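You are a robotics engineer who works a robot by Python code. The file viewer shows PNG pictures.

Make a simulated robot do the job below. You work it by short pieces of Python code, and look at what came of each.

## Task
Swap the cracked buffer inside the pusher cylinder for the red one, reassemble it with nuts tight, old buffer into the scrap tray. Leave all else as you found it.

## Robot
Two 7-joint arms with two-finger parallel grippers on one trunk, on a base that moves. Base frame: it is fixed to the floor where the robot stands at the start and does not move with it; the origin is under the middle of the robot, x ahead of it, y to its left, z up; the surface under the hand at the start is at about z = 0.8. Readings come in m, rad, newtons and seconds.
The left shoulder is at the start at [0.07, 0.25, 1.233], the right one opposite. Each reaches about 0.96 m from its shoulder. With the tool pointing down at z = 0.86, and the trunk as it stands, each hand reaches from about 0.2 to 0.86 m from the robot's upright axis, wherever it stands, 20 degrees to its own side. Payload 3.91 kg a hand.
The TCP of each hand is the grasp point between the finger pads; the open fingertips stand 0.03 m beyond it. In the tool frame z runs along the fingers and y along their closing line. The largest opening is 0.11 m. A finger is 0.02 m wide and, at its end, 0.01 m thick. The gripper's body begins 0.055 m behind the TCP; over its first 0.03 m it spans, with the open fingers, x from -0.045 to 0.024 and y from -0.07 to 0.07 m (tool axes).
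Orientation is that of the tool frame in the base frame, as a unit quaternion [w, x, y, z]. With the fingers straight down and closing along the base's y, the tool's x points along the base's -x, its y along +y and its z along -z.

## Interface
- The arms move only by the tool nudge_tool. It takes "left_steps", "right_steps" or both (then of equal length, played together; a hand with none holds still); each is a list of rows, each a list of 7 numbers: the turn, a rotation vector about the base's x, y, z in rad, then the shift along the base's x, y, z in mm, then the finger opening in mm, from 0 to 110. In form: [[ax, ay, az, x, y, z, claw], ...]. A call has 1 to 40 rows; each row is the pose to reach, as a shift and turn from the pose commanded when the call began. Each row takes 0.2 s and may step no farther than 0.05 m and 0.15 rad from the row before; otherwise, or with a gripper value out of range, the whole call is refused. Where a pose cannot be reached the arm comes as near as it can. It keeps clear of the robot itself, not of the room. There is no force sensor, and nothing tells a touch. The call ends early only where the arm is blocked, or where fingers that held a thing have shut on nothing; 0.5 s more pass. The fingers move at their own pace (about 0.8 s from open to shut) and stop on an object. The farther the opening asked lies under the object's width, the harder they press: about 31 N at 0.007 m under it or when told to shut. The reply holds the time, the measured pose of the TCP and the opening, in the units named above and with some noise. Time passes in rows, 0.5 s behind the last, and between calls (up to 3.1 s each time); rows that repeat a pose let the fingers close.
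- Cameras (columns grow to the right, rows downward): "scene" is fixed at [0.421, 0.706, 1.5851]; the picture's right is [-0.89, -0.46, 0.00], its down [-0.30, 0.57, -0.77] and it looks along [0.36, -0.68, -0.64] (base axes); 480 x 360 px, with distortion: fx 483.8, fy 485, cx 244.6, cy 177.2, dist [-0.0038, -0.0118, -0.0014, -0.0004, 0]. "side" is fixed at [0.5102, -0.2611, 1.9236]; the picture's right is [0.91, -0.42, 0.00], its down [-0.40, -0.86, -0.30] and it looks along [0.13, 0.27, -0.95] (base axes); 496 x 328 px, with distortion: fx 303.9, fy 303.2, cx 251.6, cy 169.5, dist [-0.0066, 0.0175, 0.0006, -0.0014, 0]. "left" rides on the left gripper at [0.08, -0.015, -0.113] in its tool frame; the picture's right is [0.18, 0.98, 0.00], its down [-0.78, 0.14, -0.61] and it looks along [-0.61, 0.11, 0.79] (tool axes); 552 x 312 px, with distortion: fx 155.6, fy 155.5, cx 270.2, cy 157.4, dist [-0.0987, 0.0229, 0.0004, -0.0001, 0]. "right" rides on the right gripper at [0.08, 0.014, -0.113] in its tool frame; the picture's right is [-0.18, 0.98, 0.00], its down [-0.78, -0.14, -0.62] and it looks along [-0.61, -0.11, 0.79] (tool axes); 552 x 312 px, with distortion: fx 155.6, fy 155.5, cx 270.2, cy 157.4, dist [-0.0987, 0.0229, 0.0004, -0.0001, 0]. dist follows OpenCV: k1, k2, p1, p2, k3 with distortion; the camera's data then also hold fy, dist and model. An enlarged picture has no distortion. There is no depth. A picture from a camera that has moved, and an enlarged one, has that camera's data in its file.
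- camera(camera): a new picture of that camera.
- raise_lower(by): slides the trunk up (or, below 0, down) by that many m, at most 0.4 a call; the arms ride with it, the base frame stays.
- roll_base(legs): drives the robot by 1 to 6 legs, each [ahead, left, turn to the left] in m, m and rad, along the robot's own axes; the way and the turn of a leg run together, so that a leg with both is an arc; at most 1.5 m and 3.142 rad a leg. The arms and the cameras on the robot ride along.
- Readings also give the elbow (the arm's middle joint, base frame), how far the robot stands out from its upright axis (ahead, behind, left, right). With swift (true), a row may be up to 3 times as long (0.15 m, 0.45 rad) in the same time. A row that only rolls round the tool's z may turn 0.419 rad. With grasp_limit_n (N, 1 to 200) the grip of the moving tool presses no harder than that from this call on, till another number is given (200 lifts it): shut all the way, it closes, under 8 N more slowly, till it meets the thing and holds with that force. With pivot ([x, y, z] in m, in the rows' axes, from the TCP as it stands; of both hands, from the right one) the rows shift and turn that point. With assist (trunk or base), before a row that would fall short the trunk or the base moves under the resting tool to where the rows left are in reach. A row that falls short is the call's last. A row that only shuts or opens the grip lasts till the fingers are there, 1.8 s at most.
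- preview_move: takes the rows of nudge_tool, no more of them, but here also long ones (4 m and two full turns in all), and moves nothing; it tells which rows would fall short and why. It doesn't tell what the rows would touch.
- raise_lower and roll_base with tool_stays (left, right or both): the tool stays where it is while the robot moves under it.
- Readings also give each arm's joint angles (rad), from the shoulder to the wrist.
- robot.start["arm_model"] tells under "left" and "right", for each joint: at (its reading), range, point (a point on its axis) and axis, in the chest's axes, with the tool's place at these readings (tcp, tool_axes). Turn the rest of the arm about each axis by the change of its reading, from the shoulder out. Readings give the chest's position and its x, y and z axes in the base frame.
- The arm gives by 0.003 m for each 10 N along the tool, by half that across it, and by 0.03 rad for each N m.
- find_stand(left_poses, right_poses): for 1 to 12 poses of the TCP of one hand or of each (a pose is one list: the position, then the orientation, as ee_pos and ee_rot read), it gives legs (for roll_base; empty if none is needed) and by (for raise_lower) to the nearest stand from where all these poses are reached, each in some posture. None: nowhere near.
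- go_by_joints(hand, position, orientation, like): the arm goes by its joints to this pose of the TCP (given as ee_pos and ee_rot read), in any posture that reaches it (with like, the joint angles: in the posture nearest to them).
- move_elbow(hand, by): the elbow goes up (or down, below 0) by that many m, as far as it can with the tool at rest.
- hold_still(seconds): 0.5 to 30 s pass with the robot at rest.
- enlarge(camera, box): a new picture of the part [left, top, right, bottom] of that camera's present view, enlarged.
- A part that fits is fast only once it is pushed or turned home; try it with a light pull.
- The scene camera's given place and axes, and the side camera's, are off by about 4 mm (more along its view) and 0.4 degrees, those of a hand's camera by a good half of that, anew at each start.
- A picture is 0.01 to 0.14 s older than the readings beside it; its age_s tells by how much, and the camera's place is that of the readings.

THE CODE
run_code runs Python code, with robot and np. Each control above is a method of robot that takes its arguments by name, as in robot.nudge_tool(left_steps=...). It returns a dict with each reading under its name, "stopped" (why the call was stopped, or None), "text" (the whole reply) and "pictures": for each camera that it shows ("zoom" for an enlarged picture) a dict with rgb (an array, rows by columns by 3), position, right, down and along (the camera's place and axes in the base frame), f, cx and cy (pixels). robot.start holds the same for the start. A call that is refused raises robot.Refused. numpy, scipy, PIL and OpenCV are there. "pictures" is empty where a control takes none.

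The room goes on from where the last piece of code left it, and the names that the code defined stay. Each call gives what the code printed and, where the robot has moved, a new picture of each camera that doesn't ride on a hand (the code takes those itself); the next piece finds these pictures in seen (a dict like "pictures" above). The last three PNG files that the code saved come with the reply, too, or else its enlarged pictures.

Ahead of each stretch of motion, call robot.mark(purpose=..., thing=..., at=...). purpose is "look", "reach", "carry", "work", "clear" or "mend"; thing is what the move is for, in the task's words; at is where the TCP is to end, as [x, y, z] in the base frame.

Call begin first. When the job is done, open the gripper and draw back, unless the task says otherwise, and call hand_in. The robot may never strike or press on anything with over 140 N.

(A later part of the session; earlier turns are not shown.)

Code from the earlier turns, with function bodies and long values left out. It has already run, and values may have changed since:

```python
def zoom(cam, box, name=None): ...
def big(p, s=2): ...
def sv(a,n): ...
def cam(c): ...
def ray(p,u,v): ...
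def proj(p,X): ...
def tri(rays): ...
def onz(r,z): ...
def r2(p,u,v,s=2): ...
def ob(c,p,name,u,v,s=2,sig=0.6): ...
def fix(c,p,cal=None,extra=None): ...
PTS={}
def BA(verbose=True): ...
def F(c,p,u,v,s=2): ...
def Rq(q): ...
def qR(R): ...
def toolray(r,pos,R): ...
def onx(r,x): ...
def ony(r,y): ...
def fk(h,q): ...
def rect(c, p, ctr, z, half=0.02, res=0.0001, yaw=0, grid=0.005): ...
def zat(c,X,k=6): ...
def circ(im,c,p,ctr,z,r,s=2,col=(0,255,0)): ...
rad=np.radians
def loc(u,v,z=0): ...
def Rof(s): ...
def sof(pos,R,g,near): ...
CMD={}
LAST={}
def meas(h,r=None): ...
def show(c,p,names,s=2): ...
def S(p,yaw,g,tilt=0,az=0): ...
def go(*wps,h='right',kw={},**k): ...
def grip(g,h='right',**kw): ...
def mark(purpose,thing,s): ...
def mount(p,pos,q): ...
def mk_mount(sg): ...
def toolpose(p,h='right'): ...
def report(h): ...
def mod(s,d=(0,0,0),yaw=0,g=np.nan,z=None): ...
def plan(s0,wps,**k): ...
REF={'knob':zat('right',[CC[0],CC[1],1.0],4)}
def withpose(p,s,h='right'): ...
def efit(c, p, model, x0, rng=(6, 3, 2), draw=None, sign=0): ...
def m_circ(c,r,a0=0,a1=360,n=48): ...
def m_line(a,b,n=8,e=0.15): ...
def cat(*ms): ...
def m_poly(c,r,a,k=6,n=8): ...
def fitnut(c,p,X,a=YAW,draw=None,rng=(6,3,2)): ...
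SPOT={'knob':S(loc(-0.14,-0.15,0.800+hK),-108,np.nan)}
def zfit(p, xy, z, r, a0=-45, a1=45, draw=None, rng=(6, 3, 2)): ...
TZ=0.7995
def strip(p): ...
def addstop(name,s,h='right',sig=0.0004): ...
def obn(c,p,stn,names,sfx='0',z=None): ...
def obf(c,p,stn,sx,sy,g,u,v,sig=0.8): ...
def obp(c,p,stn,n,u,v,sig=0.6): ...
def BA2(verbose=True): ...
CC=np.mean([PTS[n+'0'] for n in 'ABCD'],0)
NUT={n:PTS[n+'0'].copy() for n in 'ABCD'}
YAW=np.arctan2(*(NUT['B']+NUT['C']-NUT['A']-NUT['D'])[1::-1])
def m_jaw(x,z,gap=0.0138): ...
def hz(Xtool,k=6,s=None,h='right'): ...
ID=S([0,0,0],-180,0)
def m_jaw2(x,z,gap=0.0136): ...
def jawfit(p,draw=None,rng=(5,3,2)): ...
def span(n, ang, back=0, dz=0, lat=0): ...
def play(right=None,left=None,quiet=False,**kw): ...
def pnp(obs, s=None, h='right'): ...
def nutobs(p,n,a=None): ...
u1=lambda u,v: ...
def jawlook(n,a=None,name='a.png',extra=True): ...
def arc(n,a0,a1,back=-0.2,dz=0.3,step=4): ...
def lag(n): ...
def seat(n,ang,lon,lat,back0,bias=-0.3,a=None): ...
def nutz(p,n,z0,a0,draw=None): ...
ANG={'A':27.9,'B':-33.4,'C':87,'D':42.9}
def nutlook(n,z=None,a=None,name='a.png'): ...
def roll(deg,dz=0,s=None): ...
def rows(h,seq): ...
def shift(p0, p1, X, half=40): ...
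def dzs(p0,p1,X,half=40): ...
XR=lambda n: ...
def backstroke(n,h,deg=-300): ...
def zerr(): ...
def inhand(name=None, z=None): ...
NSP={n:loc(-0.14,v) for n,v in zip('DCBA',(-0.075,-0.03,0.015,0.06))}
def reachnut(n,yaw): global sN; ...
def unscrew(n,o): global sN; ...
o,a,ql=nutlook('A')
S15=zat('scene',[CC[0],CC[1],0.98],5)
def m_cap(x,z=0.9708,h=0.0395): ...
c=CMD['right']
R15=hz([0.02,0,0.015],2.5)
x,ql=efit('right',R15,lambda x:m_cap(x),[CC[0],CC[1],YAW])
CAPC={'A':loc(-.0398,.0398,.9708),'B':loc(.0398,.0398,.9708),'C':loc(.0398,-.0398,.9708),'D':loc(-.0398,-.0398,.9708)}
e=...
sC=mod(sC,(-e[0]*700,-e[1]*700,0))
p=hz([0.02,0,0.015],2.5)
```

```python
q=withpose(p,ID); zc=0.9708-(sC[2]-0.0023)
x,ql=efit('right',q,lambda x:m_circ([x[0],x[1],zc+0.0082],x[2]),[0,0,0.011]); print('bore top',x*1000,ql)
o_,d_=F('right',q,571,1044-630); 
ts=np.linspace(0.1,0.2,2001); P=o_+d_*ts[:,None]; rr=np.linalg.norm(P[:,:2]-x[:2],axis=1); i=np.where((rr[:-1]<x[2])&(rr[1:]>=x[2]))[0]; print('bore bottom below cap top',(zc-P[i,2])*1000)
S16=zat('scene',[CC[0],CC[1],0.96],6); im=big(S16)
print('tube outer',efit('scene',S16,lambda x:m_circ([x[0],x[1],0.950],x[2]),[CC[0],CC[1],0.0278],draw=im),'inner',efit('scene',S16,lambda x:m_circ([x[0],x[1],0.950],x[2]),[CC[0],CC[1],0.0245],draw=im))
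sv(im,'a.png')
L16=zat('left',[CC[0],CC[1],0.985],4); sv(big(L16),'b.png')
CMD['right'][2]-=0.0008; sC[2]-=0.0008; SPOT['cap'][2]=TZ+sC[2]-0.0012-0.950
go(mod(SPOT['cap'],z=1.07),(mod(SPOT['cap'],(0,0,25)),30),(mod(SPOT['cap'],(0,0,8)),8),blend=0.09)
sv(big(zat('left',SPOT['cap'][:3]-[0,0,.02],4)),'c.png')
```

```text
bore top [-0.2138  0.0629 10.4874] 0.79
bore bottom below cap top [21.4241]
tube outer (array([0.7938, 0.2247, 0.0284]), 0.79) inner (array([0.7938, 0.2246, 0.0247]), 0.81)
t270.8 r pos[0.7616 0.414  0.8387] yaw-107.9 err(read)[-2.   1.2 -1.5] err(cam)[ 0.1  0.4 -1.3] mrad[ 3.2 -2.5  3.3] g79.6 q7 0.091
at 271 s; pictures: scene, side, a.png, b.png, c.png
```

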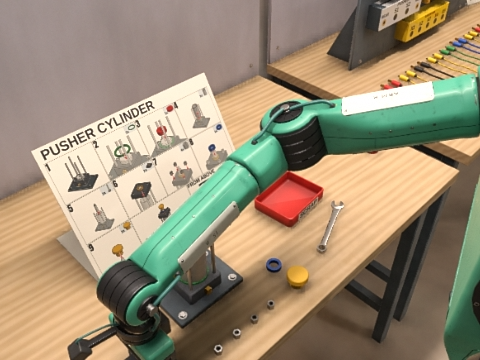

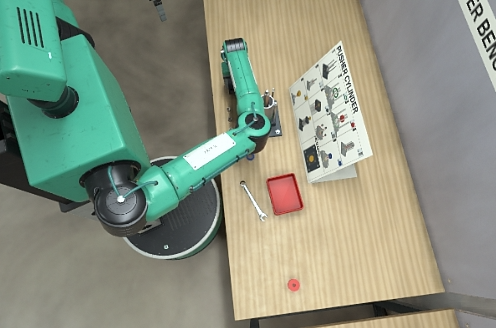

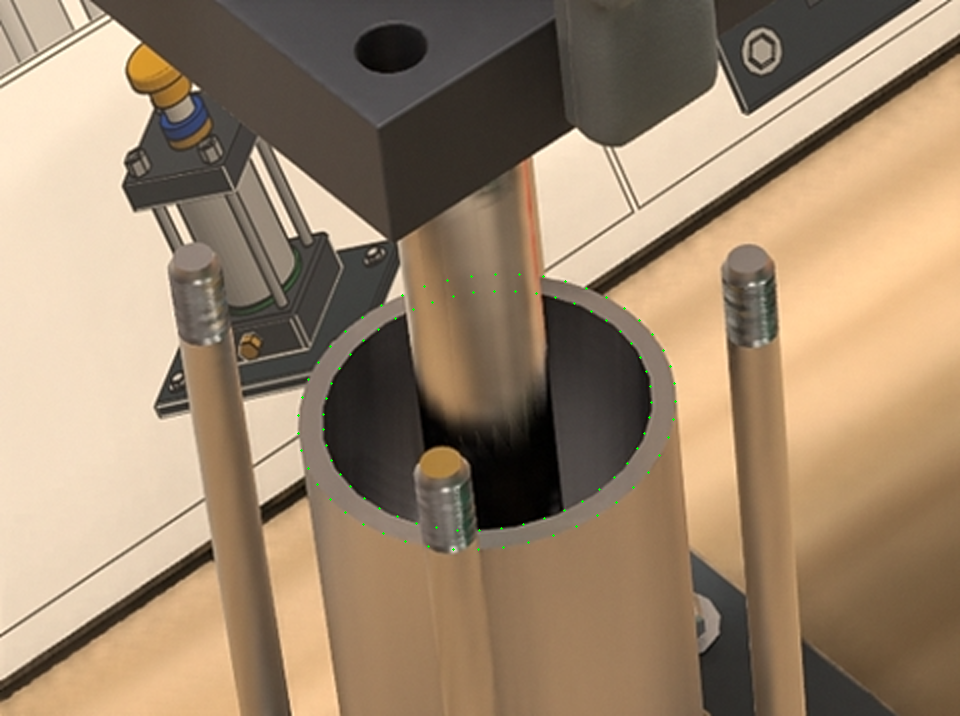

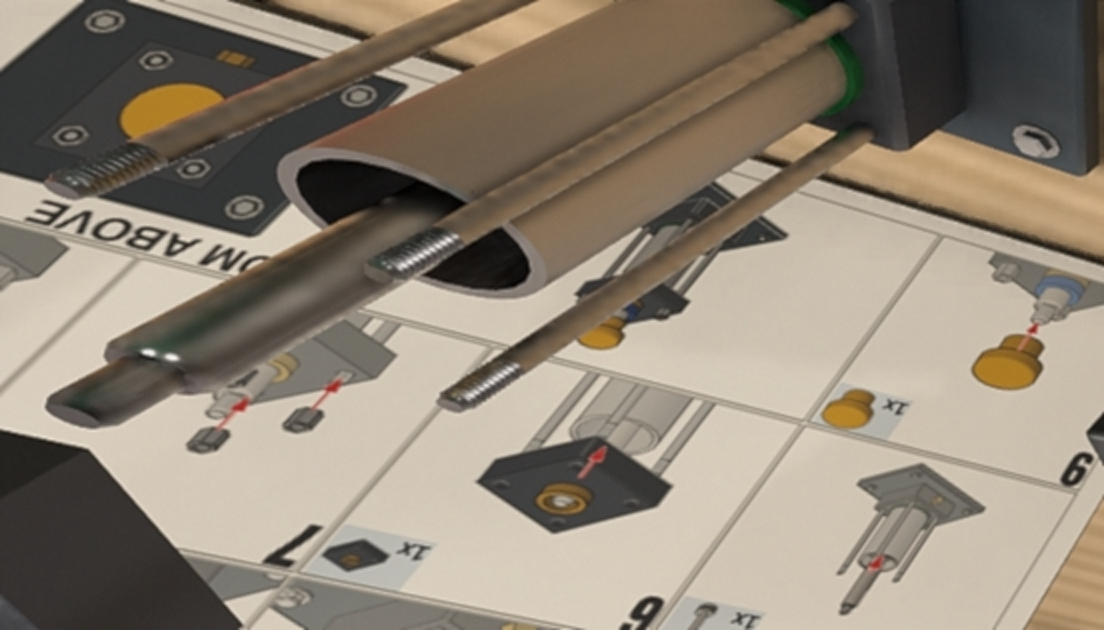

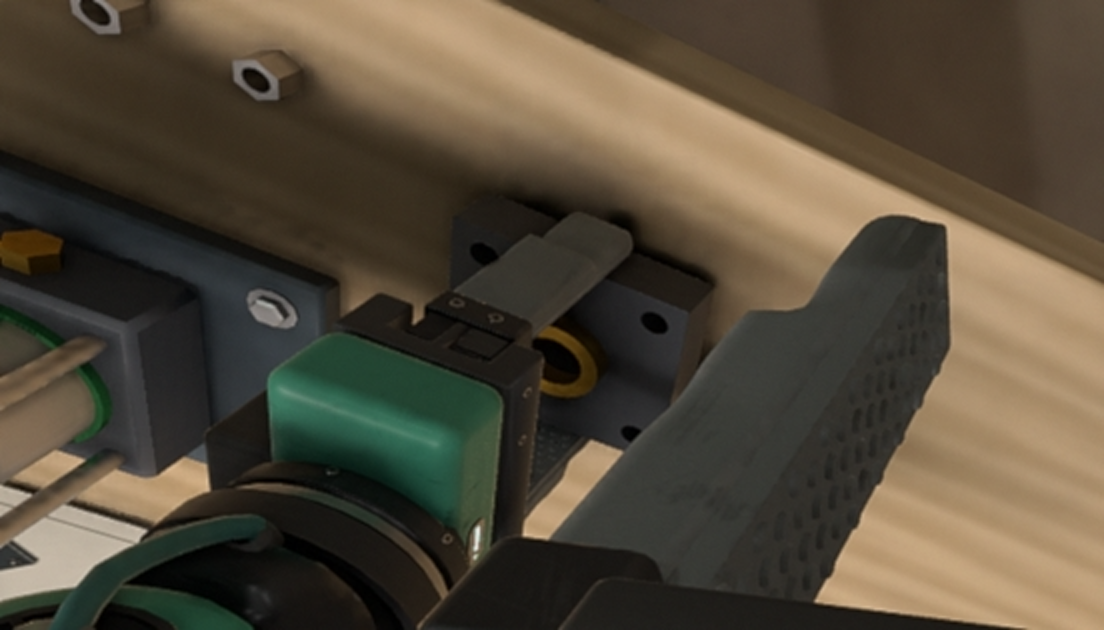

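```python
go(SPOT['cap'],v=4)
p0=hz([0.02,0,0.015],2.5)
mark('clear','cap',mod(SPOT['cap'],(0,0,40)))
grip(92)
p1=hz([0.02,0,0.015],2.5)
for p in (REF['cap'],p0,p1):
    x,ql=efit('right',withpose(p,ID),lambda x:cat(m_circ([x[0],x[1],x[2]+0.0082],0.016),m_poly([x[0],x[1],x[2]],0.0398*2**.5,x[3]+np.pi/4,k=4,n=20)),[0,0,zc,0],rng=(3,2)); print('cap in hand',np.round(x*1000,2),ql)
sP=S([CC[0]+0.0005,CC[1],1.007],-108.1,np.nan)
mark('reach','piston rod',sP)
c=CMD['right']
go((mod(c,(0,0,35)),25),mod(c,z=1.08,g=70),mod(sP,z=1.10,g=36),(mod(sP,(0,0,48)),25),blend=0.07)
R17=hz([0.0,0,0.06],4); S17=zat('scene',[CC[0],CC[1],0.985],5); im=big(R17); im2=big(S17)
TIP={n:np.r_[NUT[n][:2],0.9814] for n in 'ABCD'}
def cfit(c,p,X,r,draw=None,a0=0,a1=360,rng=(6,3,2),freer=False):
    best=None
    for dx,dy in [(0,0),(1,0),(-1,0),(0,1),(0,-1)]:
        x,ql=efit(c,p,lambda x:m_circ([x[0],x[1],X[2]],r,a0,a1),[X[0]+dx*1e-3,X[1]+dy*1e-3],rng=rng)
        if best is None or ql>best[1]: best=(x,ql)
        if ql>0.9: break
    if freer: return efit(c,p,lambda x:m_circ([x[0],x[1],X[2]],x[2],a0,a1),np.r_[best[0],r],rng=(3,2),draw=draw)
    return efit(c,p,lambda x:m_circ([x[0],x[1],X[2]],r,a0,a1),best[0],rng=(2,),draw=draw)
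def off(c,p,X,r,draw=None,**k):
    x,ql=cfit(c,p,X,r,draw,**k); return np.round((x[:2]-np.array(X[:2]))*1000,2),ql
for c,p,i in (('right',R17,im),('scene',S17,im2)):
    print(c,'stub',off(c,p,[CC[0],CC[1],1.0186],0.0044,i),'tube',off(c,p,[CC[0],CC[1],0.950],0.0247,i),[off(c,p,TIP[n],0.003,i) for n in 'ABD'])
sv(im,'a.png'); sv(im2,'b.png')
```

```text
t271.6 r pos[0.7603 0.4151 0.8331] yaw-107.9 err(read)[-1.4  0.7  1.1] err(cam)[-1.3  1.5  1.1] mrad[ 3.4 -0.6  1.9] g79.6 q7 0.087 
t272.2 r pos[0.7628 0.4145 0.831 ] yaw-107.9 err(read)[-0.9  0.5 -0.9] err(cam)[ 1.2  1.  -1. ] mrad[ 3.8 -2.1  3.1] g91.5 q7 0.082 
cap in hand [ -0.43   0.05 -11.62  -2.7 ] 0.77
cap in hand [ -0.41   0.13 -11.59  -2.82] 0.86
cap in hand [-0.15  0.8  -9.04 -4.25] 0.84
t275.7 r pos[0.7947 0.2257 1.0524] yaw-108.0 err(read)[-1.5  0.9 -2.8] err(cam)[-0.1  1.7 -2.6] mrad[ 2.3 -1.9  5. ] g35.7 q7 0.063 
right stub (array([ 0.09, -1.47]), 1.0) tube (array([ 0.15, -0.68]), 0.46) [(array([-0.43, -1.04]), 0.6), (array([ 0.5 , -1.52]), 0.5), (array([-0.61, -1.14]), 0.44)]
scene stub (array([0.25, 0.42]), 0.56) tube (array([-0.36,  0.71]), 0.81) [(array([ 0.04, -0.05]), 0.75), (array([0.11, 0.05]), 0.81), (array([ 0.06, -0.01]), 0.9)]
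at 276 s; pictures: scene, side, a.png, b.png
```

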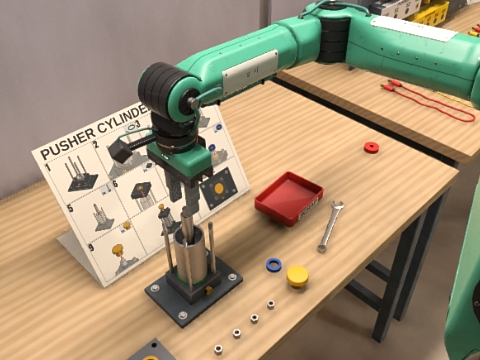

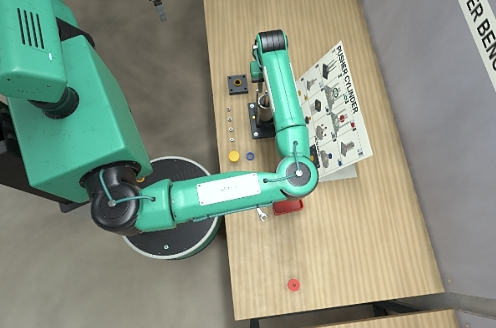

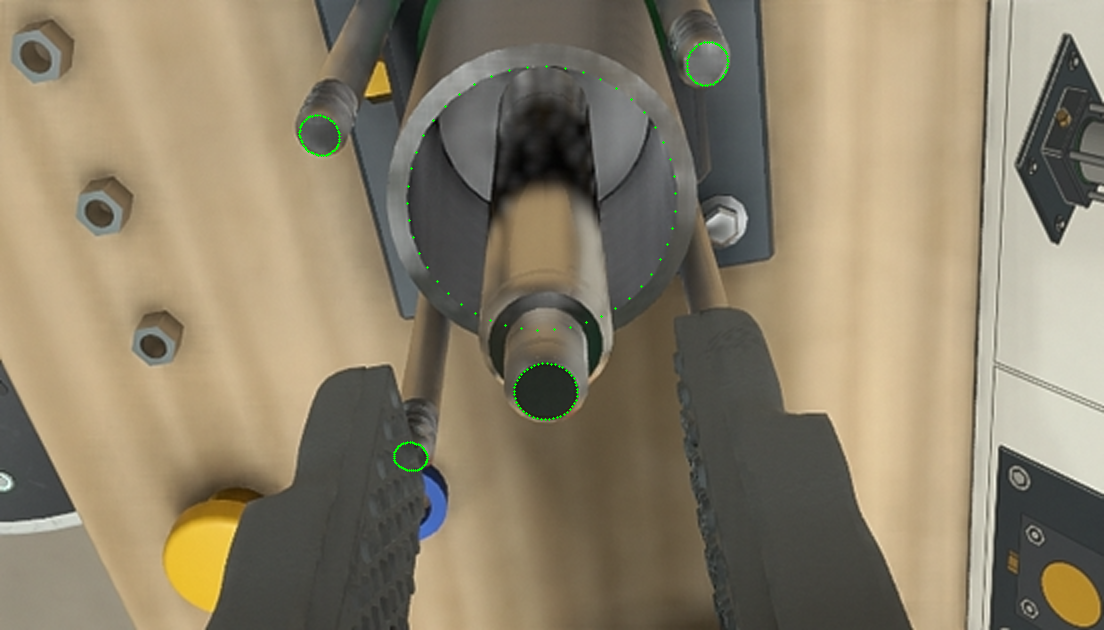

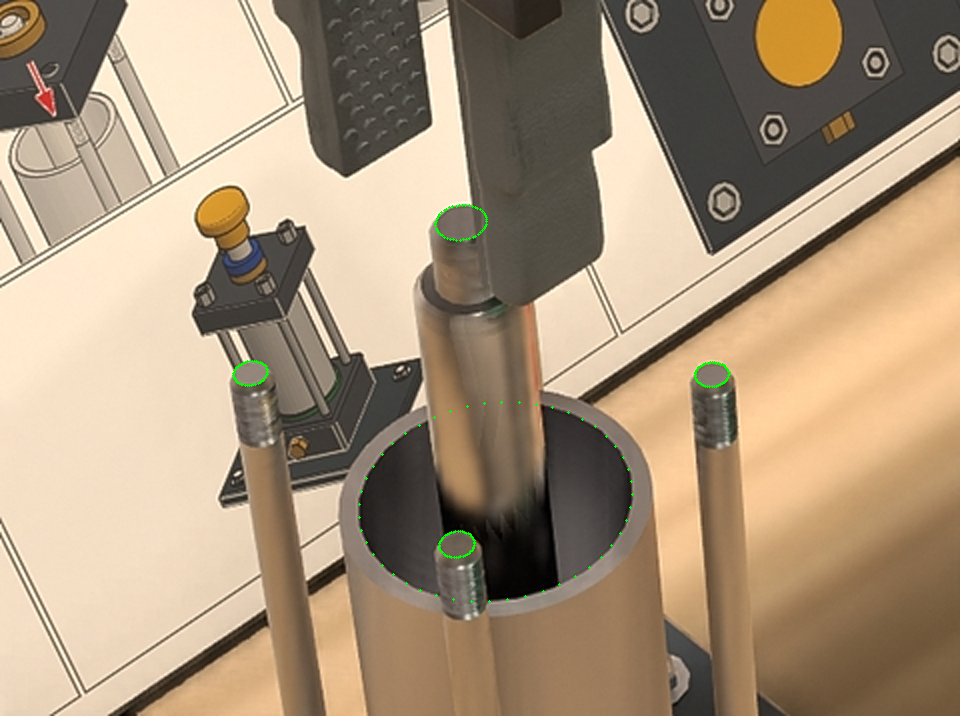

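```python
sP=S([CC[0]+0.0003,CC[1]+0.0001,1.007],-108.1,np.nan)
go(mod(sP,(0,0,8)),(sP,4),v=14)
grip(0)
REF['piston']=hz([0.0,0,0.04],4); REF['pistonS']=zat('scene',[CC[0],CC[1],0.985],5)
SPOT['piston']=S(loc(0.02,0.155,0.94),-108.1,np.nan)
mark('carry','piston: draw it out and stand it on the bench',SPOT['piston'])
go((mod(sP,(0,0,15)),6),(mod(sP,(0,0,135)),14))
S18=zat('scene',[CC[0],CC[1],1.0],4); sv(big(S18),'a.png'); R18=hz([0.0,0,0.08],3.5); sv(big(R18),'b.png'); L18=zat('left',[CC[0],CC[1],0.985],4); sv(big(L18),'c.png')
```

```text
t277.1 r pos[0.7945 0.2241 1.0066] yaw-107.9 err(read)[-1.3 -1.3 -2.1] err(cam)[-0.   0.  -0.4] mrad[ 3.1 -1.5  4.9] g35.7 q7 0.058 
t277.7 r pos[0.7951 0.2249 1.0058] yaw-107.8 err(read)[-0.7 -0.1 -0.6] err(cam)[ 0.5  0.8 -1.2] mrad[ 4.5 -2.8  4.4] g19.7 q7 0.058 
t280.6 r pos[0.795  0.2241 1.141 ] yaw-107.8 err(read)[-0.9  0.  -2. ] err(cam)[ 0.4  0.  -1. ] mrad[ 5.5 -0.4  0.8] g19.7 q7 0.066
at 281 s; pictures: scene, side, a.png, b.png, c.png
```

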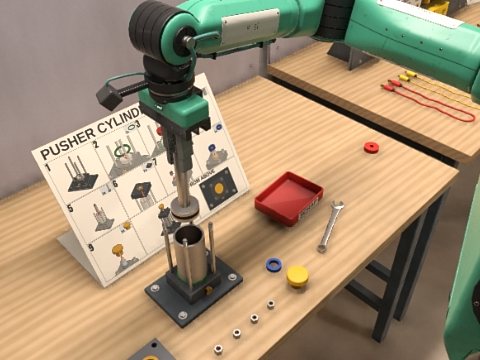

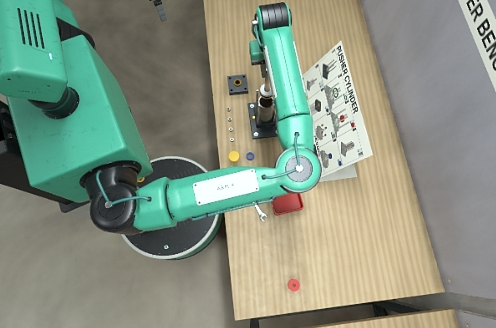

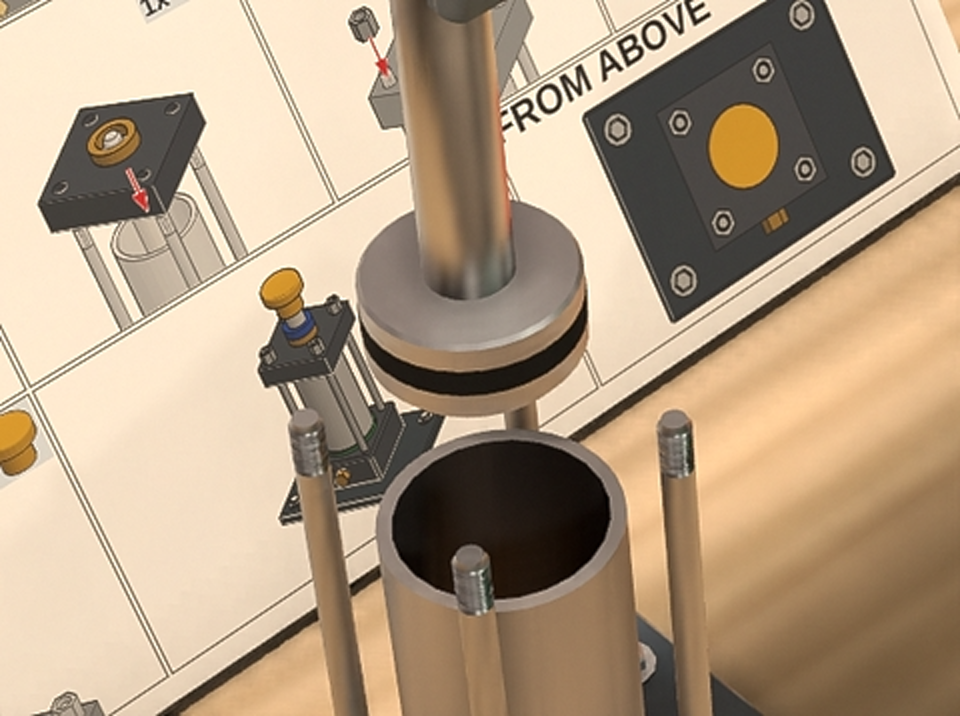

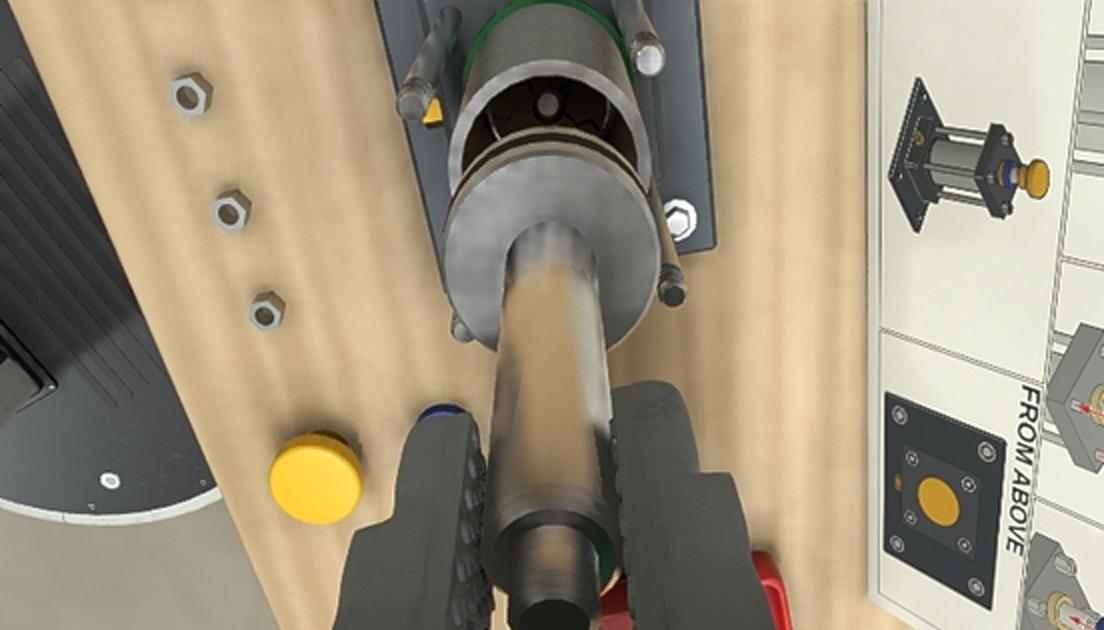

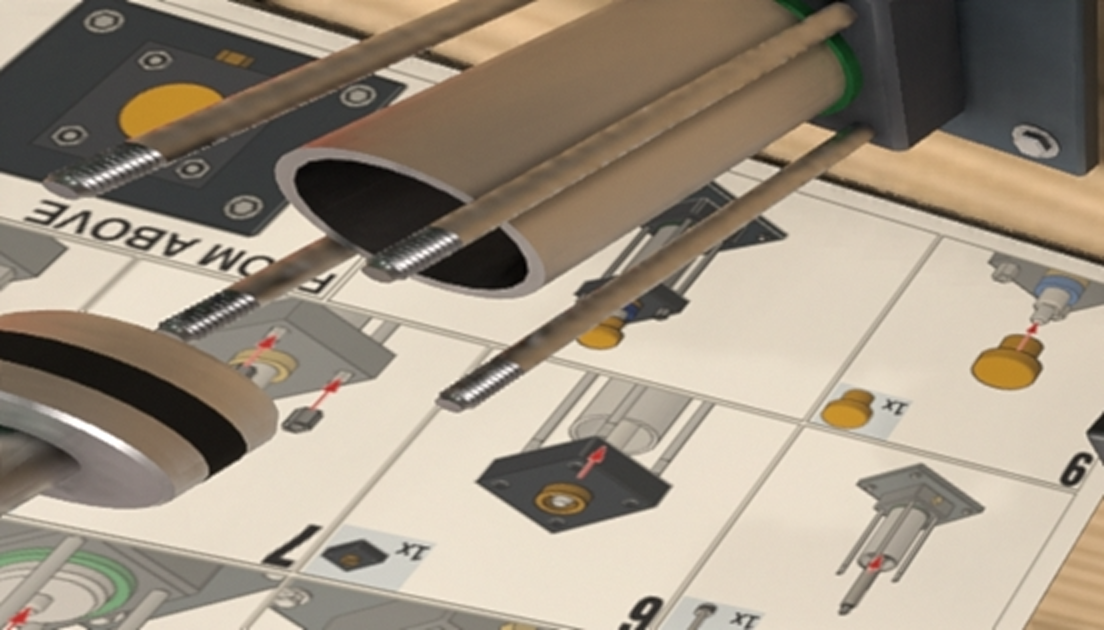

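```python
S18z=zat('scene',[CC[0],CC[1],0.995],6); im=big(S18z)
xb,ql=zfit(S18z,sP,1.005,0.0242,-60,60,draw=im); print('bottom edge',xb,ql)
d=fix('scene',S18z)['position'][:2]-sP[:2]; az=np.degrees(np.arctan2(d[1],d[0])); d/=np.linalg.norm(d)
x,ql=efit('scene',S18z,lambda x:m_circ([sP[0]+x[0]*d[1],sP[1]-x[0]*d[0],x[1]],x[2],az-88,az+88),[0,1.011,0.0242],draw=im); print('band',x,ql)
sv(im,'a.png')
REF['pistonUp']=(CMD['right'].copy(),S18z,R18,L18)
hP=CMD['right'][2]-(xb[1]-0.0012); print(hP)
SPOT['piston'][2]=TZ+hP-0.0005
go(mod(CMD['right'],(0,0,8)),mod(SPOT['piston'],z=1.14),(mod(SPOT['piston'],(0,0,22)),30),(mod(SPOT['piston'],(0,0,4)),7),blend=0.06)
p=zat('scene',[*SPOT['piston'][:2],0.82],6); print(zfit(p,SPOT['piston'],0.8055,0.0242,-60,60)); sv(big(p),'b.png')
```

```text
bottom edge [0.0003 1.0063] 0.67
band [0.0002 1.0129 0.0246] 1.0
0.13688216800814001
t283.7 r pos[0.8601 0.3654 0.9382] yaw-107.9 err(read)[-1.2 -0.1 -2.1] err(cam)[-1.3  0.4 -1.7] mrad[2.7 0.7 1.3] g19.7 q7 -0.129 
(array([0.0005, 0.8042]), 1.0)
at 284 s; pictures: scene, side, a.png, b.png
```

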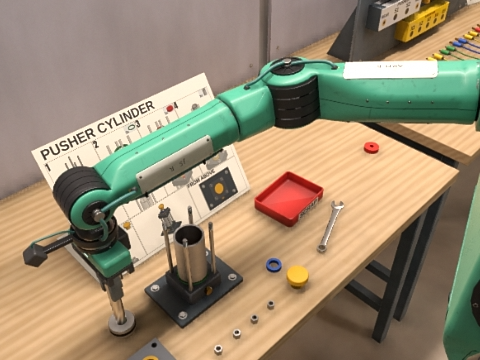

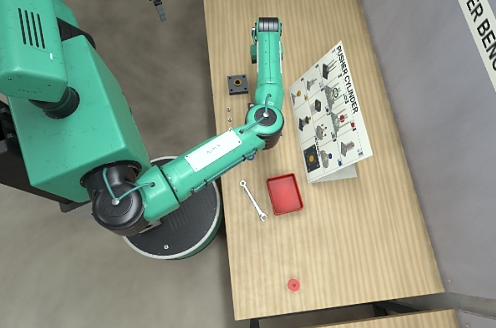

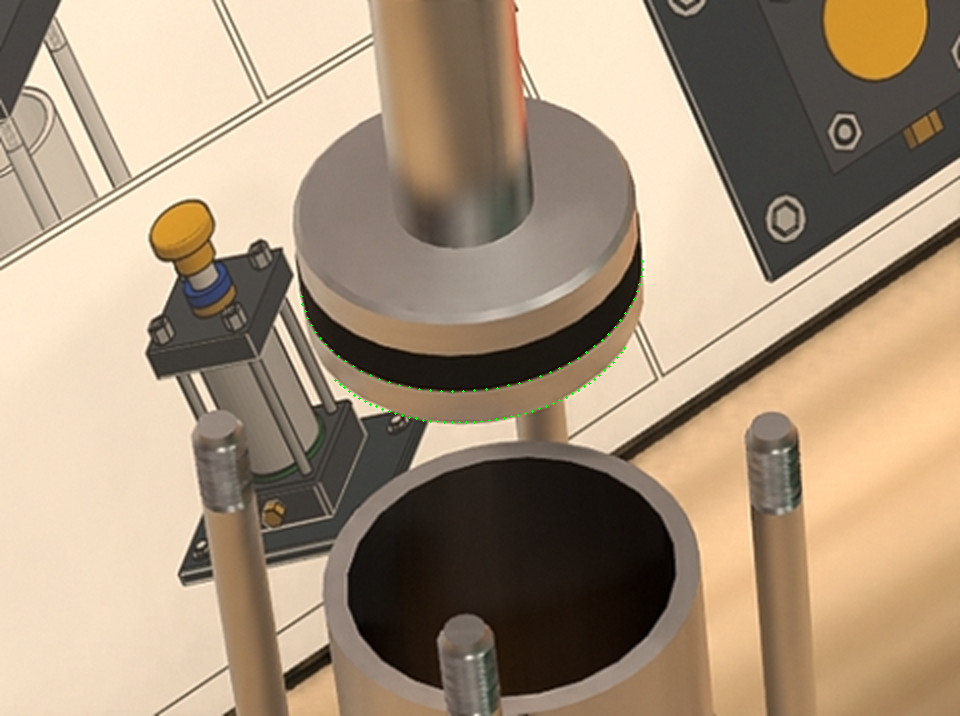

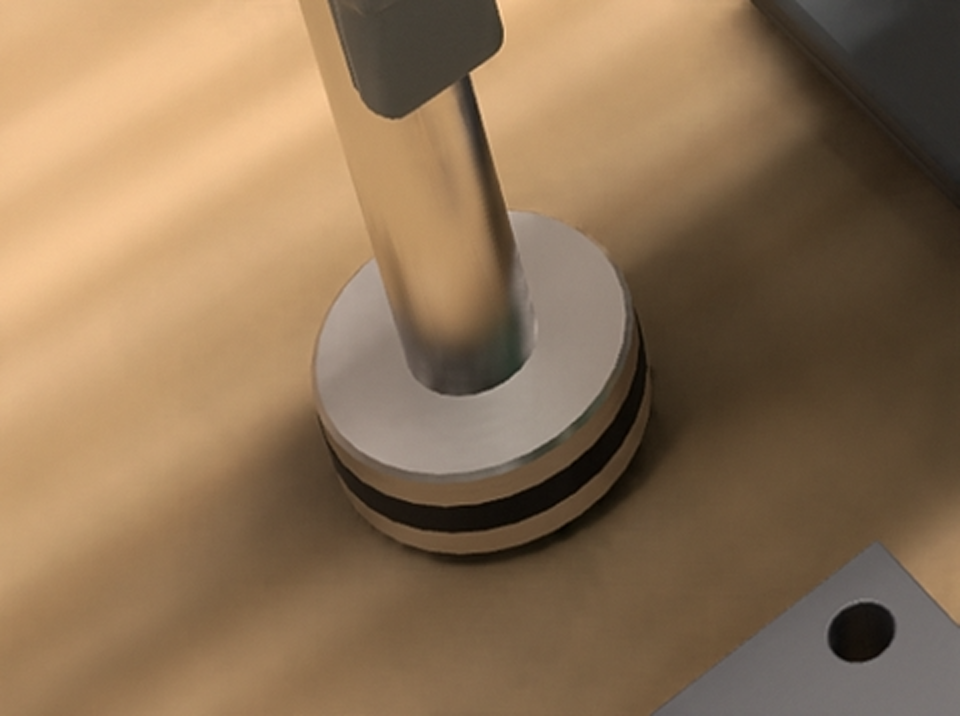

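```python
go(SPOT['piston'],v=3)
print(zfit(zat('scene',[*SPOT['piston'][:2],0.82],6),SPOT['piston'],0.801,0.0242,-60,60))
mark('clear','piston',mod(SPOT['piston'],(0,0,60)))
grip(34)
print(zfit(zat('scene',[*SPOT['piston'][:2],0.82],6),SPOT['piston'],0.801,0.0242,-60,60))
sT=S([CC[0],CC[1],0.953],-108.1,np.nan)
mark('reach','tube',sT)
c=CMD['right']
go((mod(c,(0,0,55)),22),mod(c,z=1.05,g=45),mod(sT,z=1.06,g=72),(mod(sT,(0,0,35)),22),(mod(sT,(0,0,8)),14),(sT,4),blend=0.04)
R19=hz([0.01,0,0.02],3.2); im=big(R19)
print('tube',off('right',R19,[CC[0],CC[1],0.9493],0.0247,im),[off('right',R19,TIP[n],0.003,im) for n in 'AB'])
sv(im,'a.png')
```

```text
t284.5 r pos[0.8612 0.3647 0.937 ] yaw-107.9 err(read)[-1.2 -1.3 -0.4] err(cam)[-0.2 -0.4  1.1] mrad[ 4.4 -3.6  2.3] g19.7 q7 -0.134 
(array([0.0001, 0.8035]), 1.0)
t285.4 r pos[0.8616 0.3667 0.9341] yaw-108.0 err(read)[-1.1 -0.2 -1.7] err(cam)[ 0.2  1.7 -1.8] mrad[ 2.6 -3.8  3.8] g33.6 q7 -0.136 
(array([0.0002, 0.8035]), 1.0)
t288.7 r pos[0.7934 0.2247 0.952 ] yaw-108.0 err(read)[-1.1 -0.4  0.3] err(cam)[-0.9  0.7 -1. ] mrad[ 1.8 -1.2  2.7] g71.9 q7 0.059 
tube (array([ 0.76, -0.69]), 1.0) [(array([ 0.76, -0.62]), 0.94), (array([ 0.58, -0.7 ]), 0.79)]
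at 289 s; pictures: scene, side, a.png
```

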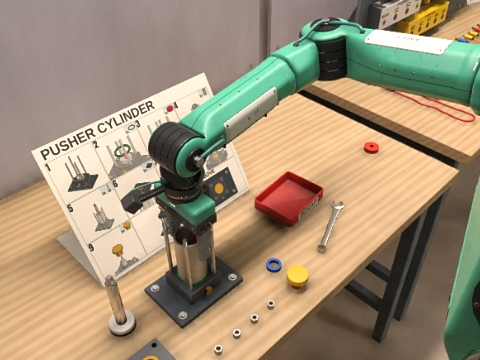

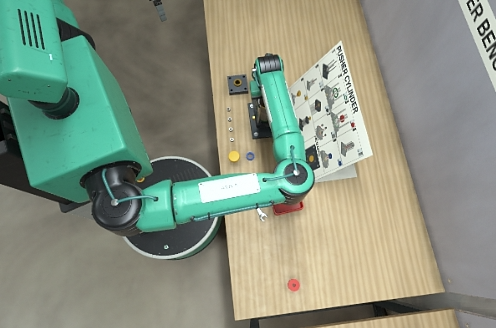

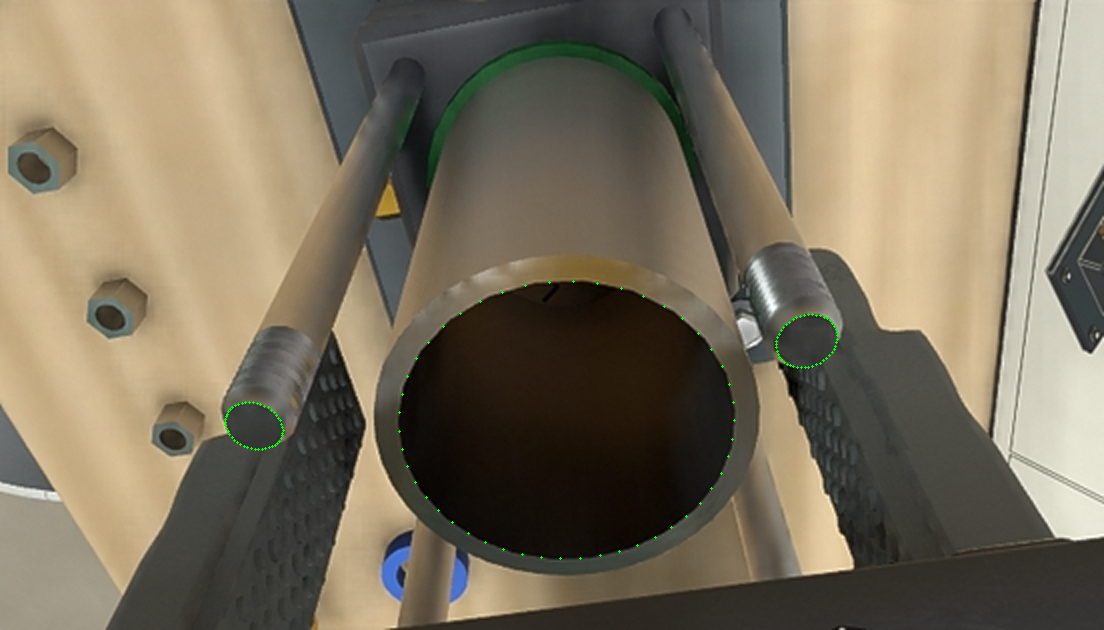

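```python
sT=mod(sT,(0.5,-0.3,0))
play(right=[mod(sT,g=72),mod(sT,g=0)])
REF['tube']=hz([0.01,0,0.02],3.2); REF['tubeS']=zat('scene',[CC[0],CC[1],0.86],6)
mark('carry','tube: lift it off and stand it on the bench',S(loc(0.02,-0.15,0.90),0,0))
go(mod(sT,(0,0,8)),v=2.5); print(zerr())
assert zerr()>-4
go((mod(sT,(0,0,25)),6),(mod(sT,(0,0,150)),16))
S20=zat('scene',[CC[0],CC[1],0.86],6); sv(big(S20),'a.png'); S21=zat('scene',[CC[0],CC[1],1.0],6); sv(big(S21),'b.png'); R20=hz([0.0,0,0.2],5); sv(big(R20),'c.png')
```

```text
t289.8 r pos[0.7951 0.2243 0.9529] yaw-107.9 err(read)[-1.6 -0.7 -0.4] err(cam)[ 0.3  0.6 -0.1] mrad[ 3.6 -3.2  2.4] g56.5 q7 0.058 
t291.1 r pos[0.7956 0.223  0.9598] yaw-107.9 err(read)[-0.2  0.1 -2.9] err(cam)[ 0.8 -0.7 -1.2] mrad[ 2.7  0.4 -1.3] g56.5 q7 0.063 
-2.0406240276393817
t293.9 r pos[0.7944 0.2237 1.1023] yaw-108.0 err(read)[-1.3 -0.2 -1.6] err(cam)[-0.3  0.  -0.7] mrad[ 1.8 -1.  -3.1] g56.5 q7 0.065
at 294 s; pictures: scene, side, a.png, b.png, c.png
```

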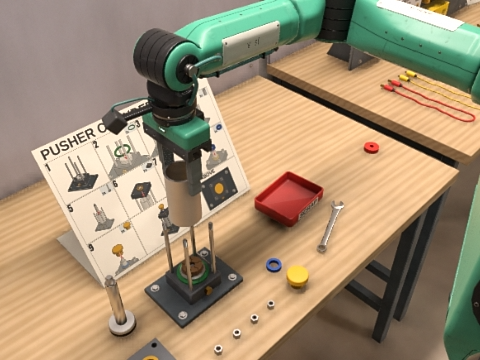

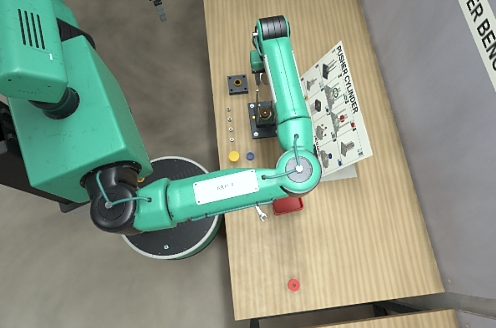

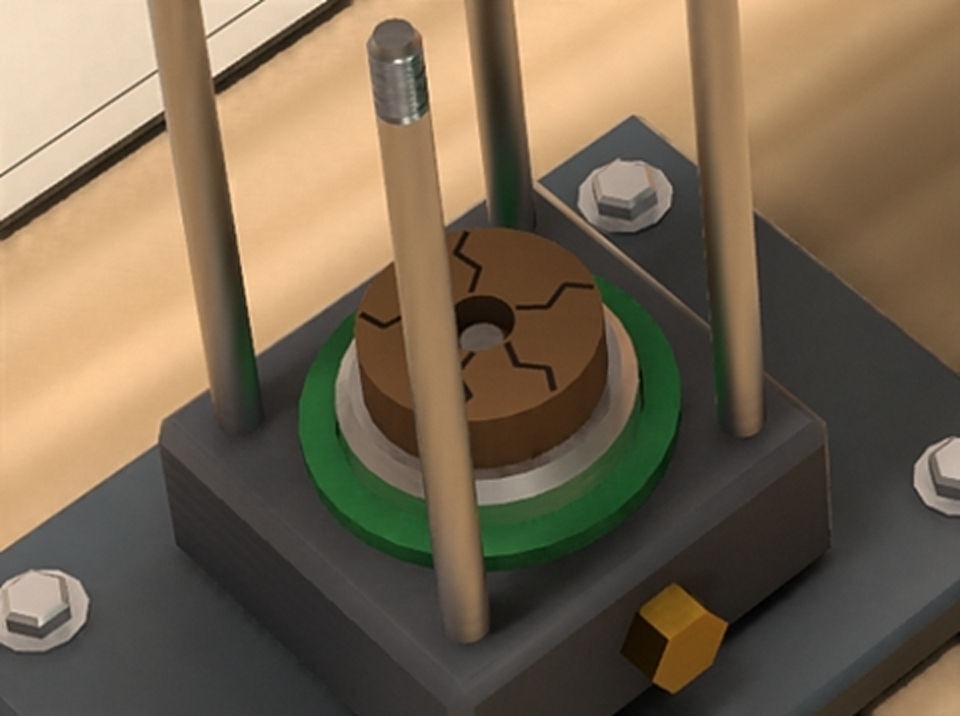

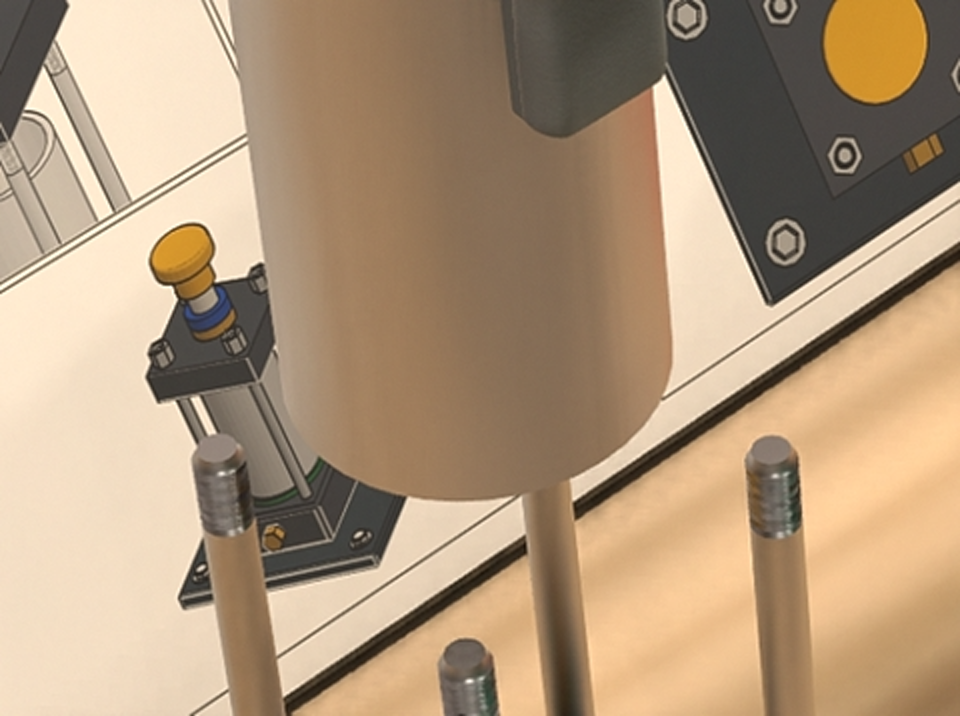

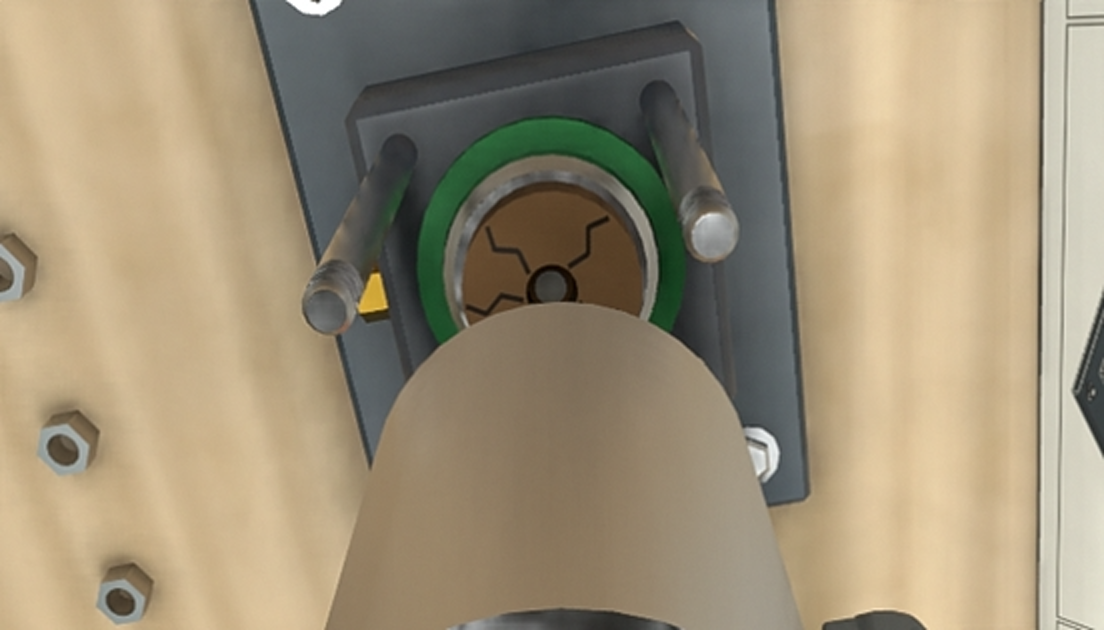

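```python
def zrfit(p,xy,z,r,a0=-180,a1=180,draw=None,rng=(6,3,2)):
    d=fix('scene',p)['position'][:2]-np.array(xy[:2]); az=np.degrees(np.arctan2(d[1],d[0])); d/=np.linalg.norm(d)
    x,ql=efit('scene',p,lambda x:m_circ([xy[0]+x[0]*d[1],xy[1]-x[0]*d[0],x[1]],x[2],az+a0,az+a1),[0,z,r],draw=draw,rng=rng); return np.round(x,5),ql
im=big(S20)
print('buffer top',zrfit(S20,CC,0.868,0.0205,draw=im)); print('hole',zrfit(S20,CC,0.868,0.0053,draw=im)); print('pin',zrfit(S20,CC,0.8635,0.0036,draw=im,rng=(3,2)))
print('buffer bottom',zfit(S20,CC,0.856,0.0205,-70,70,draw=im,rng=(3,2))); print('seal top',zrfit(S20,CC,0.8485,0.0315,70,290,draw=im)); print('spigot',zrfit(S20,CC,0.853,0.0245,-80,80,draw=im,rng=(3,2)))
print('tube bottom seated',zrfit(REF['tubeS'],CC,0.8485,0.0284,-80,80))
xt,ql=zrfit(S21,CC,0.998,0.0284,-80,80); print('tube bottom',xt,ql)
sv(im,'a.png')
TILT=58
def slant(P,az,g=np.nan,yaw=None,depth=0.022):
    s=S([0,0,0],az-180 if yaw is None else yaw,g,TILT,az); s[:3]=np.array(P)-Rof(s).apply([0,0,depth]); return s
PB=np.array([CC[0],CC[1],0.8665])
sL=slant(PB,-63.1,52,yaw=116.9)
def backoff(s,az,d,dz=0,g=np.nan): return mod(s,(-d*np.cos(rad(az)),-d*np.sin(rad(az)),dz),g=g)
report('left'); CMD['left'][:3]=(LAST['left'][:3]+np.array([0.5775,0.6783,1.0815])*3)/4; CMD['left'][3]=0.004
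seq=plan(CMD['left'],[backoff(sL,-63.1,190,110),backoff(sL,-63.1,70,15),sL],blend=0.05); print(len(seq))
print(robot.preview_move(left_steps=rows('left',seq))['text'])
```

```text
buffer top (array([0.0003, 0.8694, 0.02  ]), 0.69)
hole (array([0.0003, 0.8694, 0.0057]), 0.67)
pin (array([0.0004, 0.8646, 0.0039]), 0.56)
buffer bottom (array([-0.0002,  0.8554]), 0.44)
seal top (array([0.0001, 0.8494, 0.0309]), 0.62)
spigot (array([0.0002, 0.8541, 0.0245]), 0.88)
tube bottom seated (array([0.0003, 0.8492, 0.0284]), 0.9)
tube bottom [0.0008 0.9996 0.0284] 0.83
t293.9 l pos[0.5783 0.678  1.0818] yaw0.4 err(read)[-2.8 -1.1  1.5] err(cam)[-1.7 -2.   1.8] mrad[ 6.3 -4.1  2.1] g109.9 q7 0.593 
26
every row is in reach
at 294 s; pictures: scene, side, a.png
```

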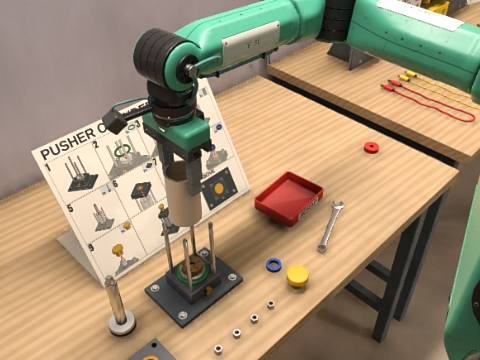

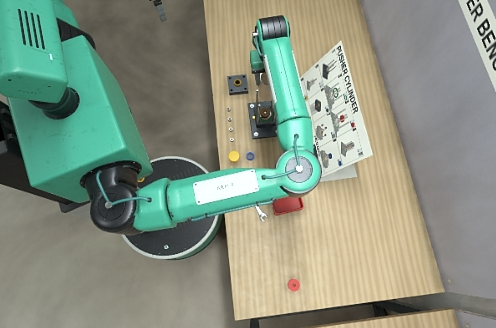

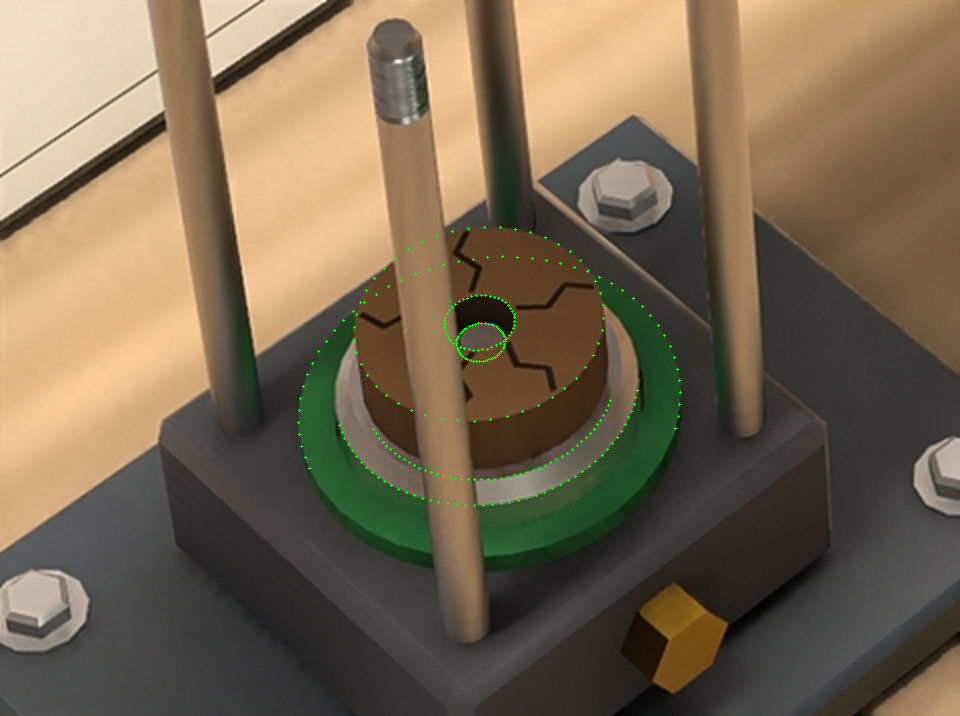

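```python
REF['tubeUp']=(CMD['right'].copy(),S21,R20,zat('left',[CC[0],CC[1],0.985],4))
SPOT['tube']=S(loc(0.02,-0.15,TZ+0.1036),-140,np.nan)
go(mod(CMD['right'],(0,0,8)),mod(SPOT['tube'],z=1.105),(mod(SPOT['tube'],(0,0,20)),30),(SPOT['tube'],4),blend=0.05)
p=zat('scene',[*SPOT['tube'][:2],0.82],6); print(zrfit(p,SPOT['tube'],0.800,0.0284,-80,80))
mark('clear','tube',mod(SPOT['tube'],(0,0,60)))
grip(70)
p=zat('scene',[*SPOT['tube'][:2],0.82],6); print(zrfit(p,SPOT['tube'],0.800,0.0284,-80,80))
TILT=60; slant.__defaults__=(np.nan,None,0.020)
PB=np.array([CC[0],CC[1],0.8574+0.0020+0.01366])
sL=slant(PB,-63.1,47,yaw=116.9)
mark('reach','cracked buffer',sL)
go(backoff(sL,-63.1,200,110,47),(backoff(sL,-63.1,75,14,47),22),h='left',blend=0.06)
print(LAST['r']['text'])
L22=hz([0.02,0,0.08],2,h='left'); sv(big(L22),'a.png')
for n in ('boltA','boltB','boltC','boltD'): print(n,(proj(fix('left',L22),PTS[n])+.5)*2-.5)
print('buf',(proj(fix('left',L22),[CC[0],CC[1],0.8694])+.5)*2-.5)
```

```text
t297.2 r pos[0.7673 0.0752 0.9042] yaw-139.9 err(read)[-0.5 -1.   0.3] err(cam)[0.6 0.  1.1] mrad[0.9 1.6 3.3] g56.5 q7 0.508 
(array([-0.0004,  0.8003,  0.0285]), 0.69)
t297.8 r pos[0.766  0.0745 0.9025] yaw-140.0 err(read)[ 0.2 -2.  -1.8] err(cam)[-0.6 -0.7 -0.6] mrad[-0.5  2.3  2.3] g70.6 q7 0.504 
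(array([-0.0004,  0.8003,  0.0285]), 0.69)
t304.1 l pos[0.7531 0.307  0.8965] yaw116.9 err(read)[ 0.8  2.3 -1.3] err(cam)[ 0.6  0.7 -0.6] mrad[ 0.3  1.  -3.2] g47.1 q7 2.971 
t: 304.1
left_ee_pos: [0.7533, 0.3086, 0.8958]
left_ee_rot: [0.261, 0.738, -0.453, 0.427]
left_gripper_width: 0.0471
left_joint angles: [0.705, 0.874, -1.197, 1.983, 1.105, -0.442, 2.971]
left_elbow: [0.4713, 0.7606, 1.0347]
right_ee_pos: [0.7658, 0.0732, 0.9021]
right_ee_rot: [-0.001, 0.94, 0.342, -0.001]
right_gripper_width: 0.0706
right_joint angles: [1.356, 0.651, -1.677, 1.824, -1.798, 1.386, 0.51]
right_elbow: [0.6156, -0.2601, 1.1667]
left joints allow a turn about the tool's z of: [6.283, -0.873]
trunk travel left (down, up): [-0.673, 0.267]
robot x, y, heading: [0.2183, 0.2132, 0.003]
stands out: [0.642, 0.29, 0.625, 0.548]
chest position: [0.2257, 0.2138, 1.2379]
chest axes: [[1.0, 0.0043, -0.0036], [-0.0043, 1.0, -0.0003], [0.0036, 0.0003, 1.0]]
boltA [[470.4817 562.9828]]
boltB [[341.9638 405.1684]]
boltC [[568.5556 285.7276]]
boltD [[688.031  408.8193]]
buf [[545.9856 319.1744]]
at 304 s; pictures: scene, side, a.png
```

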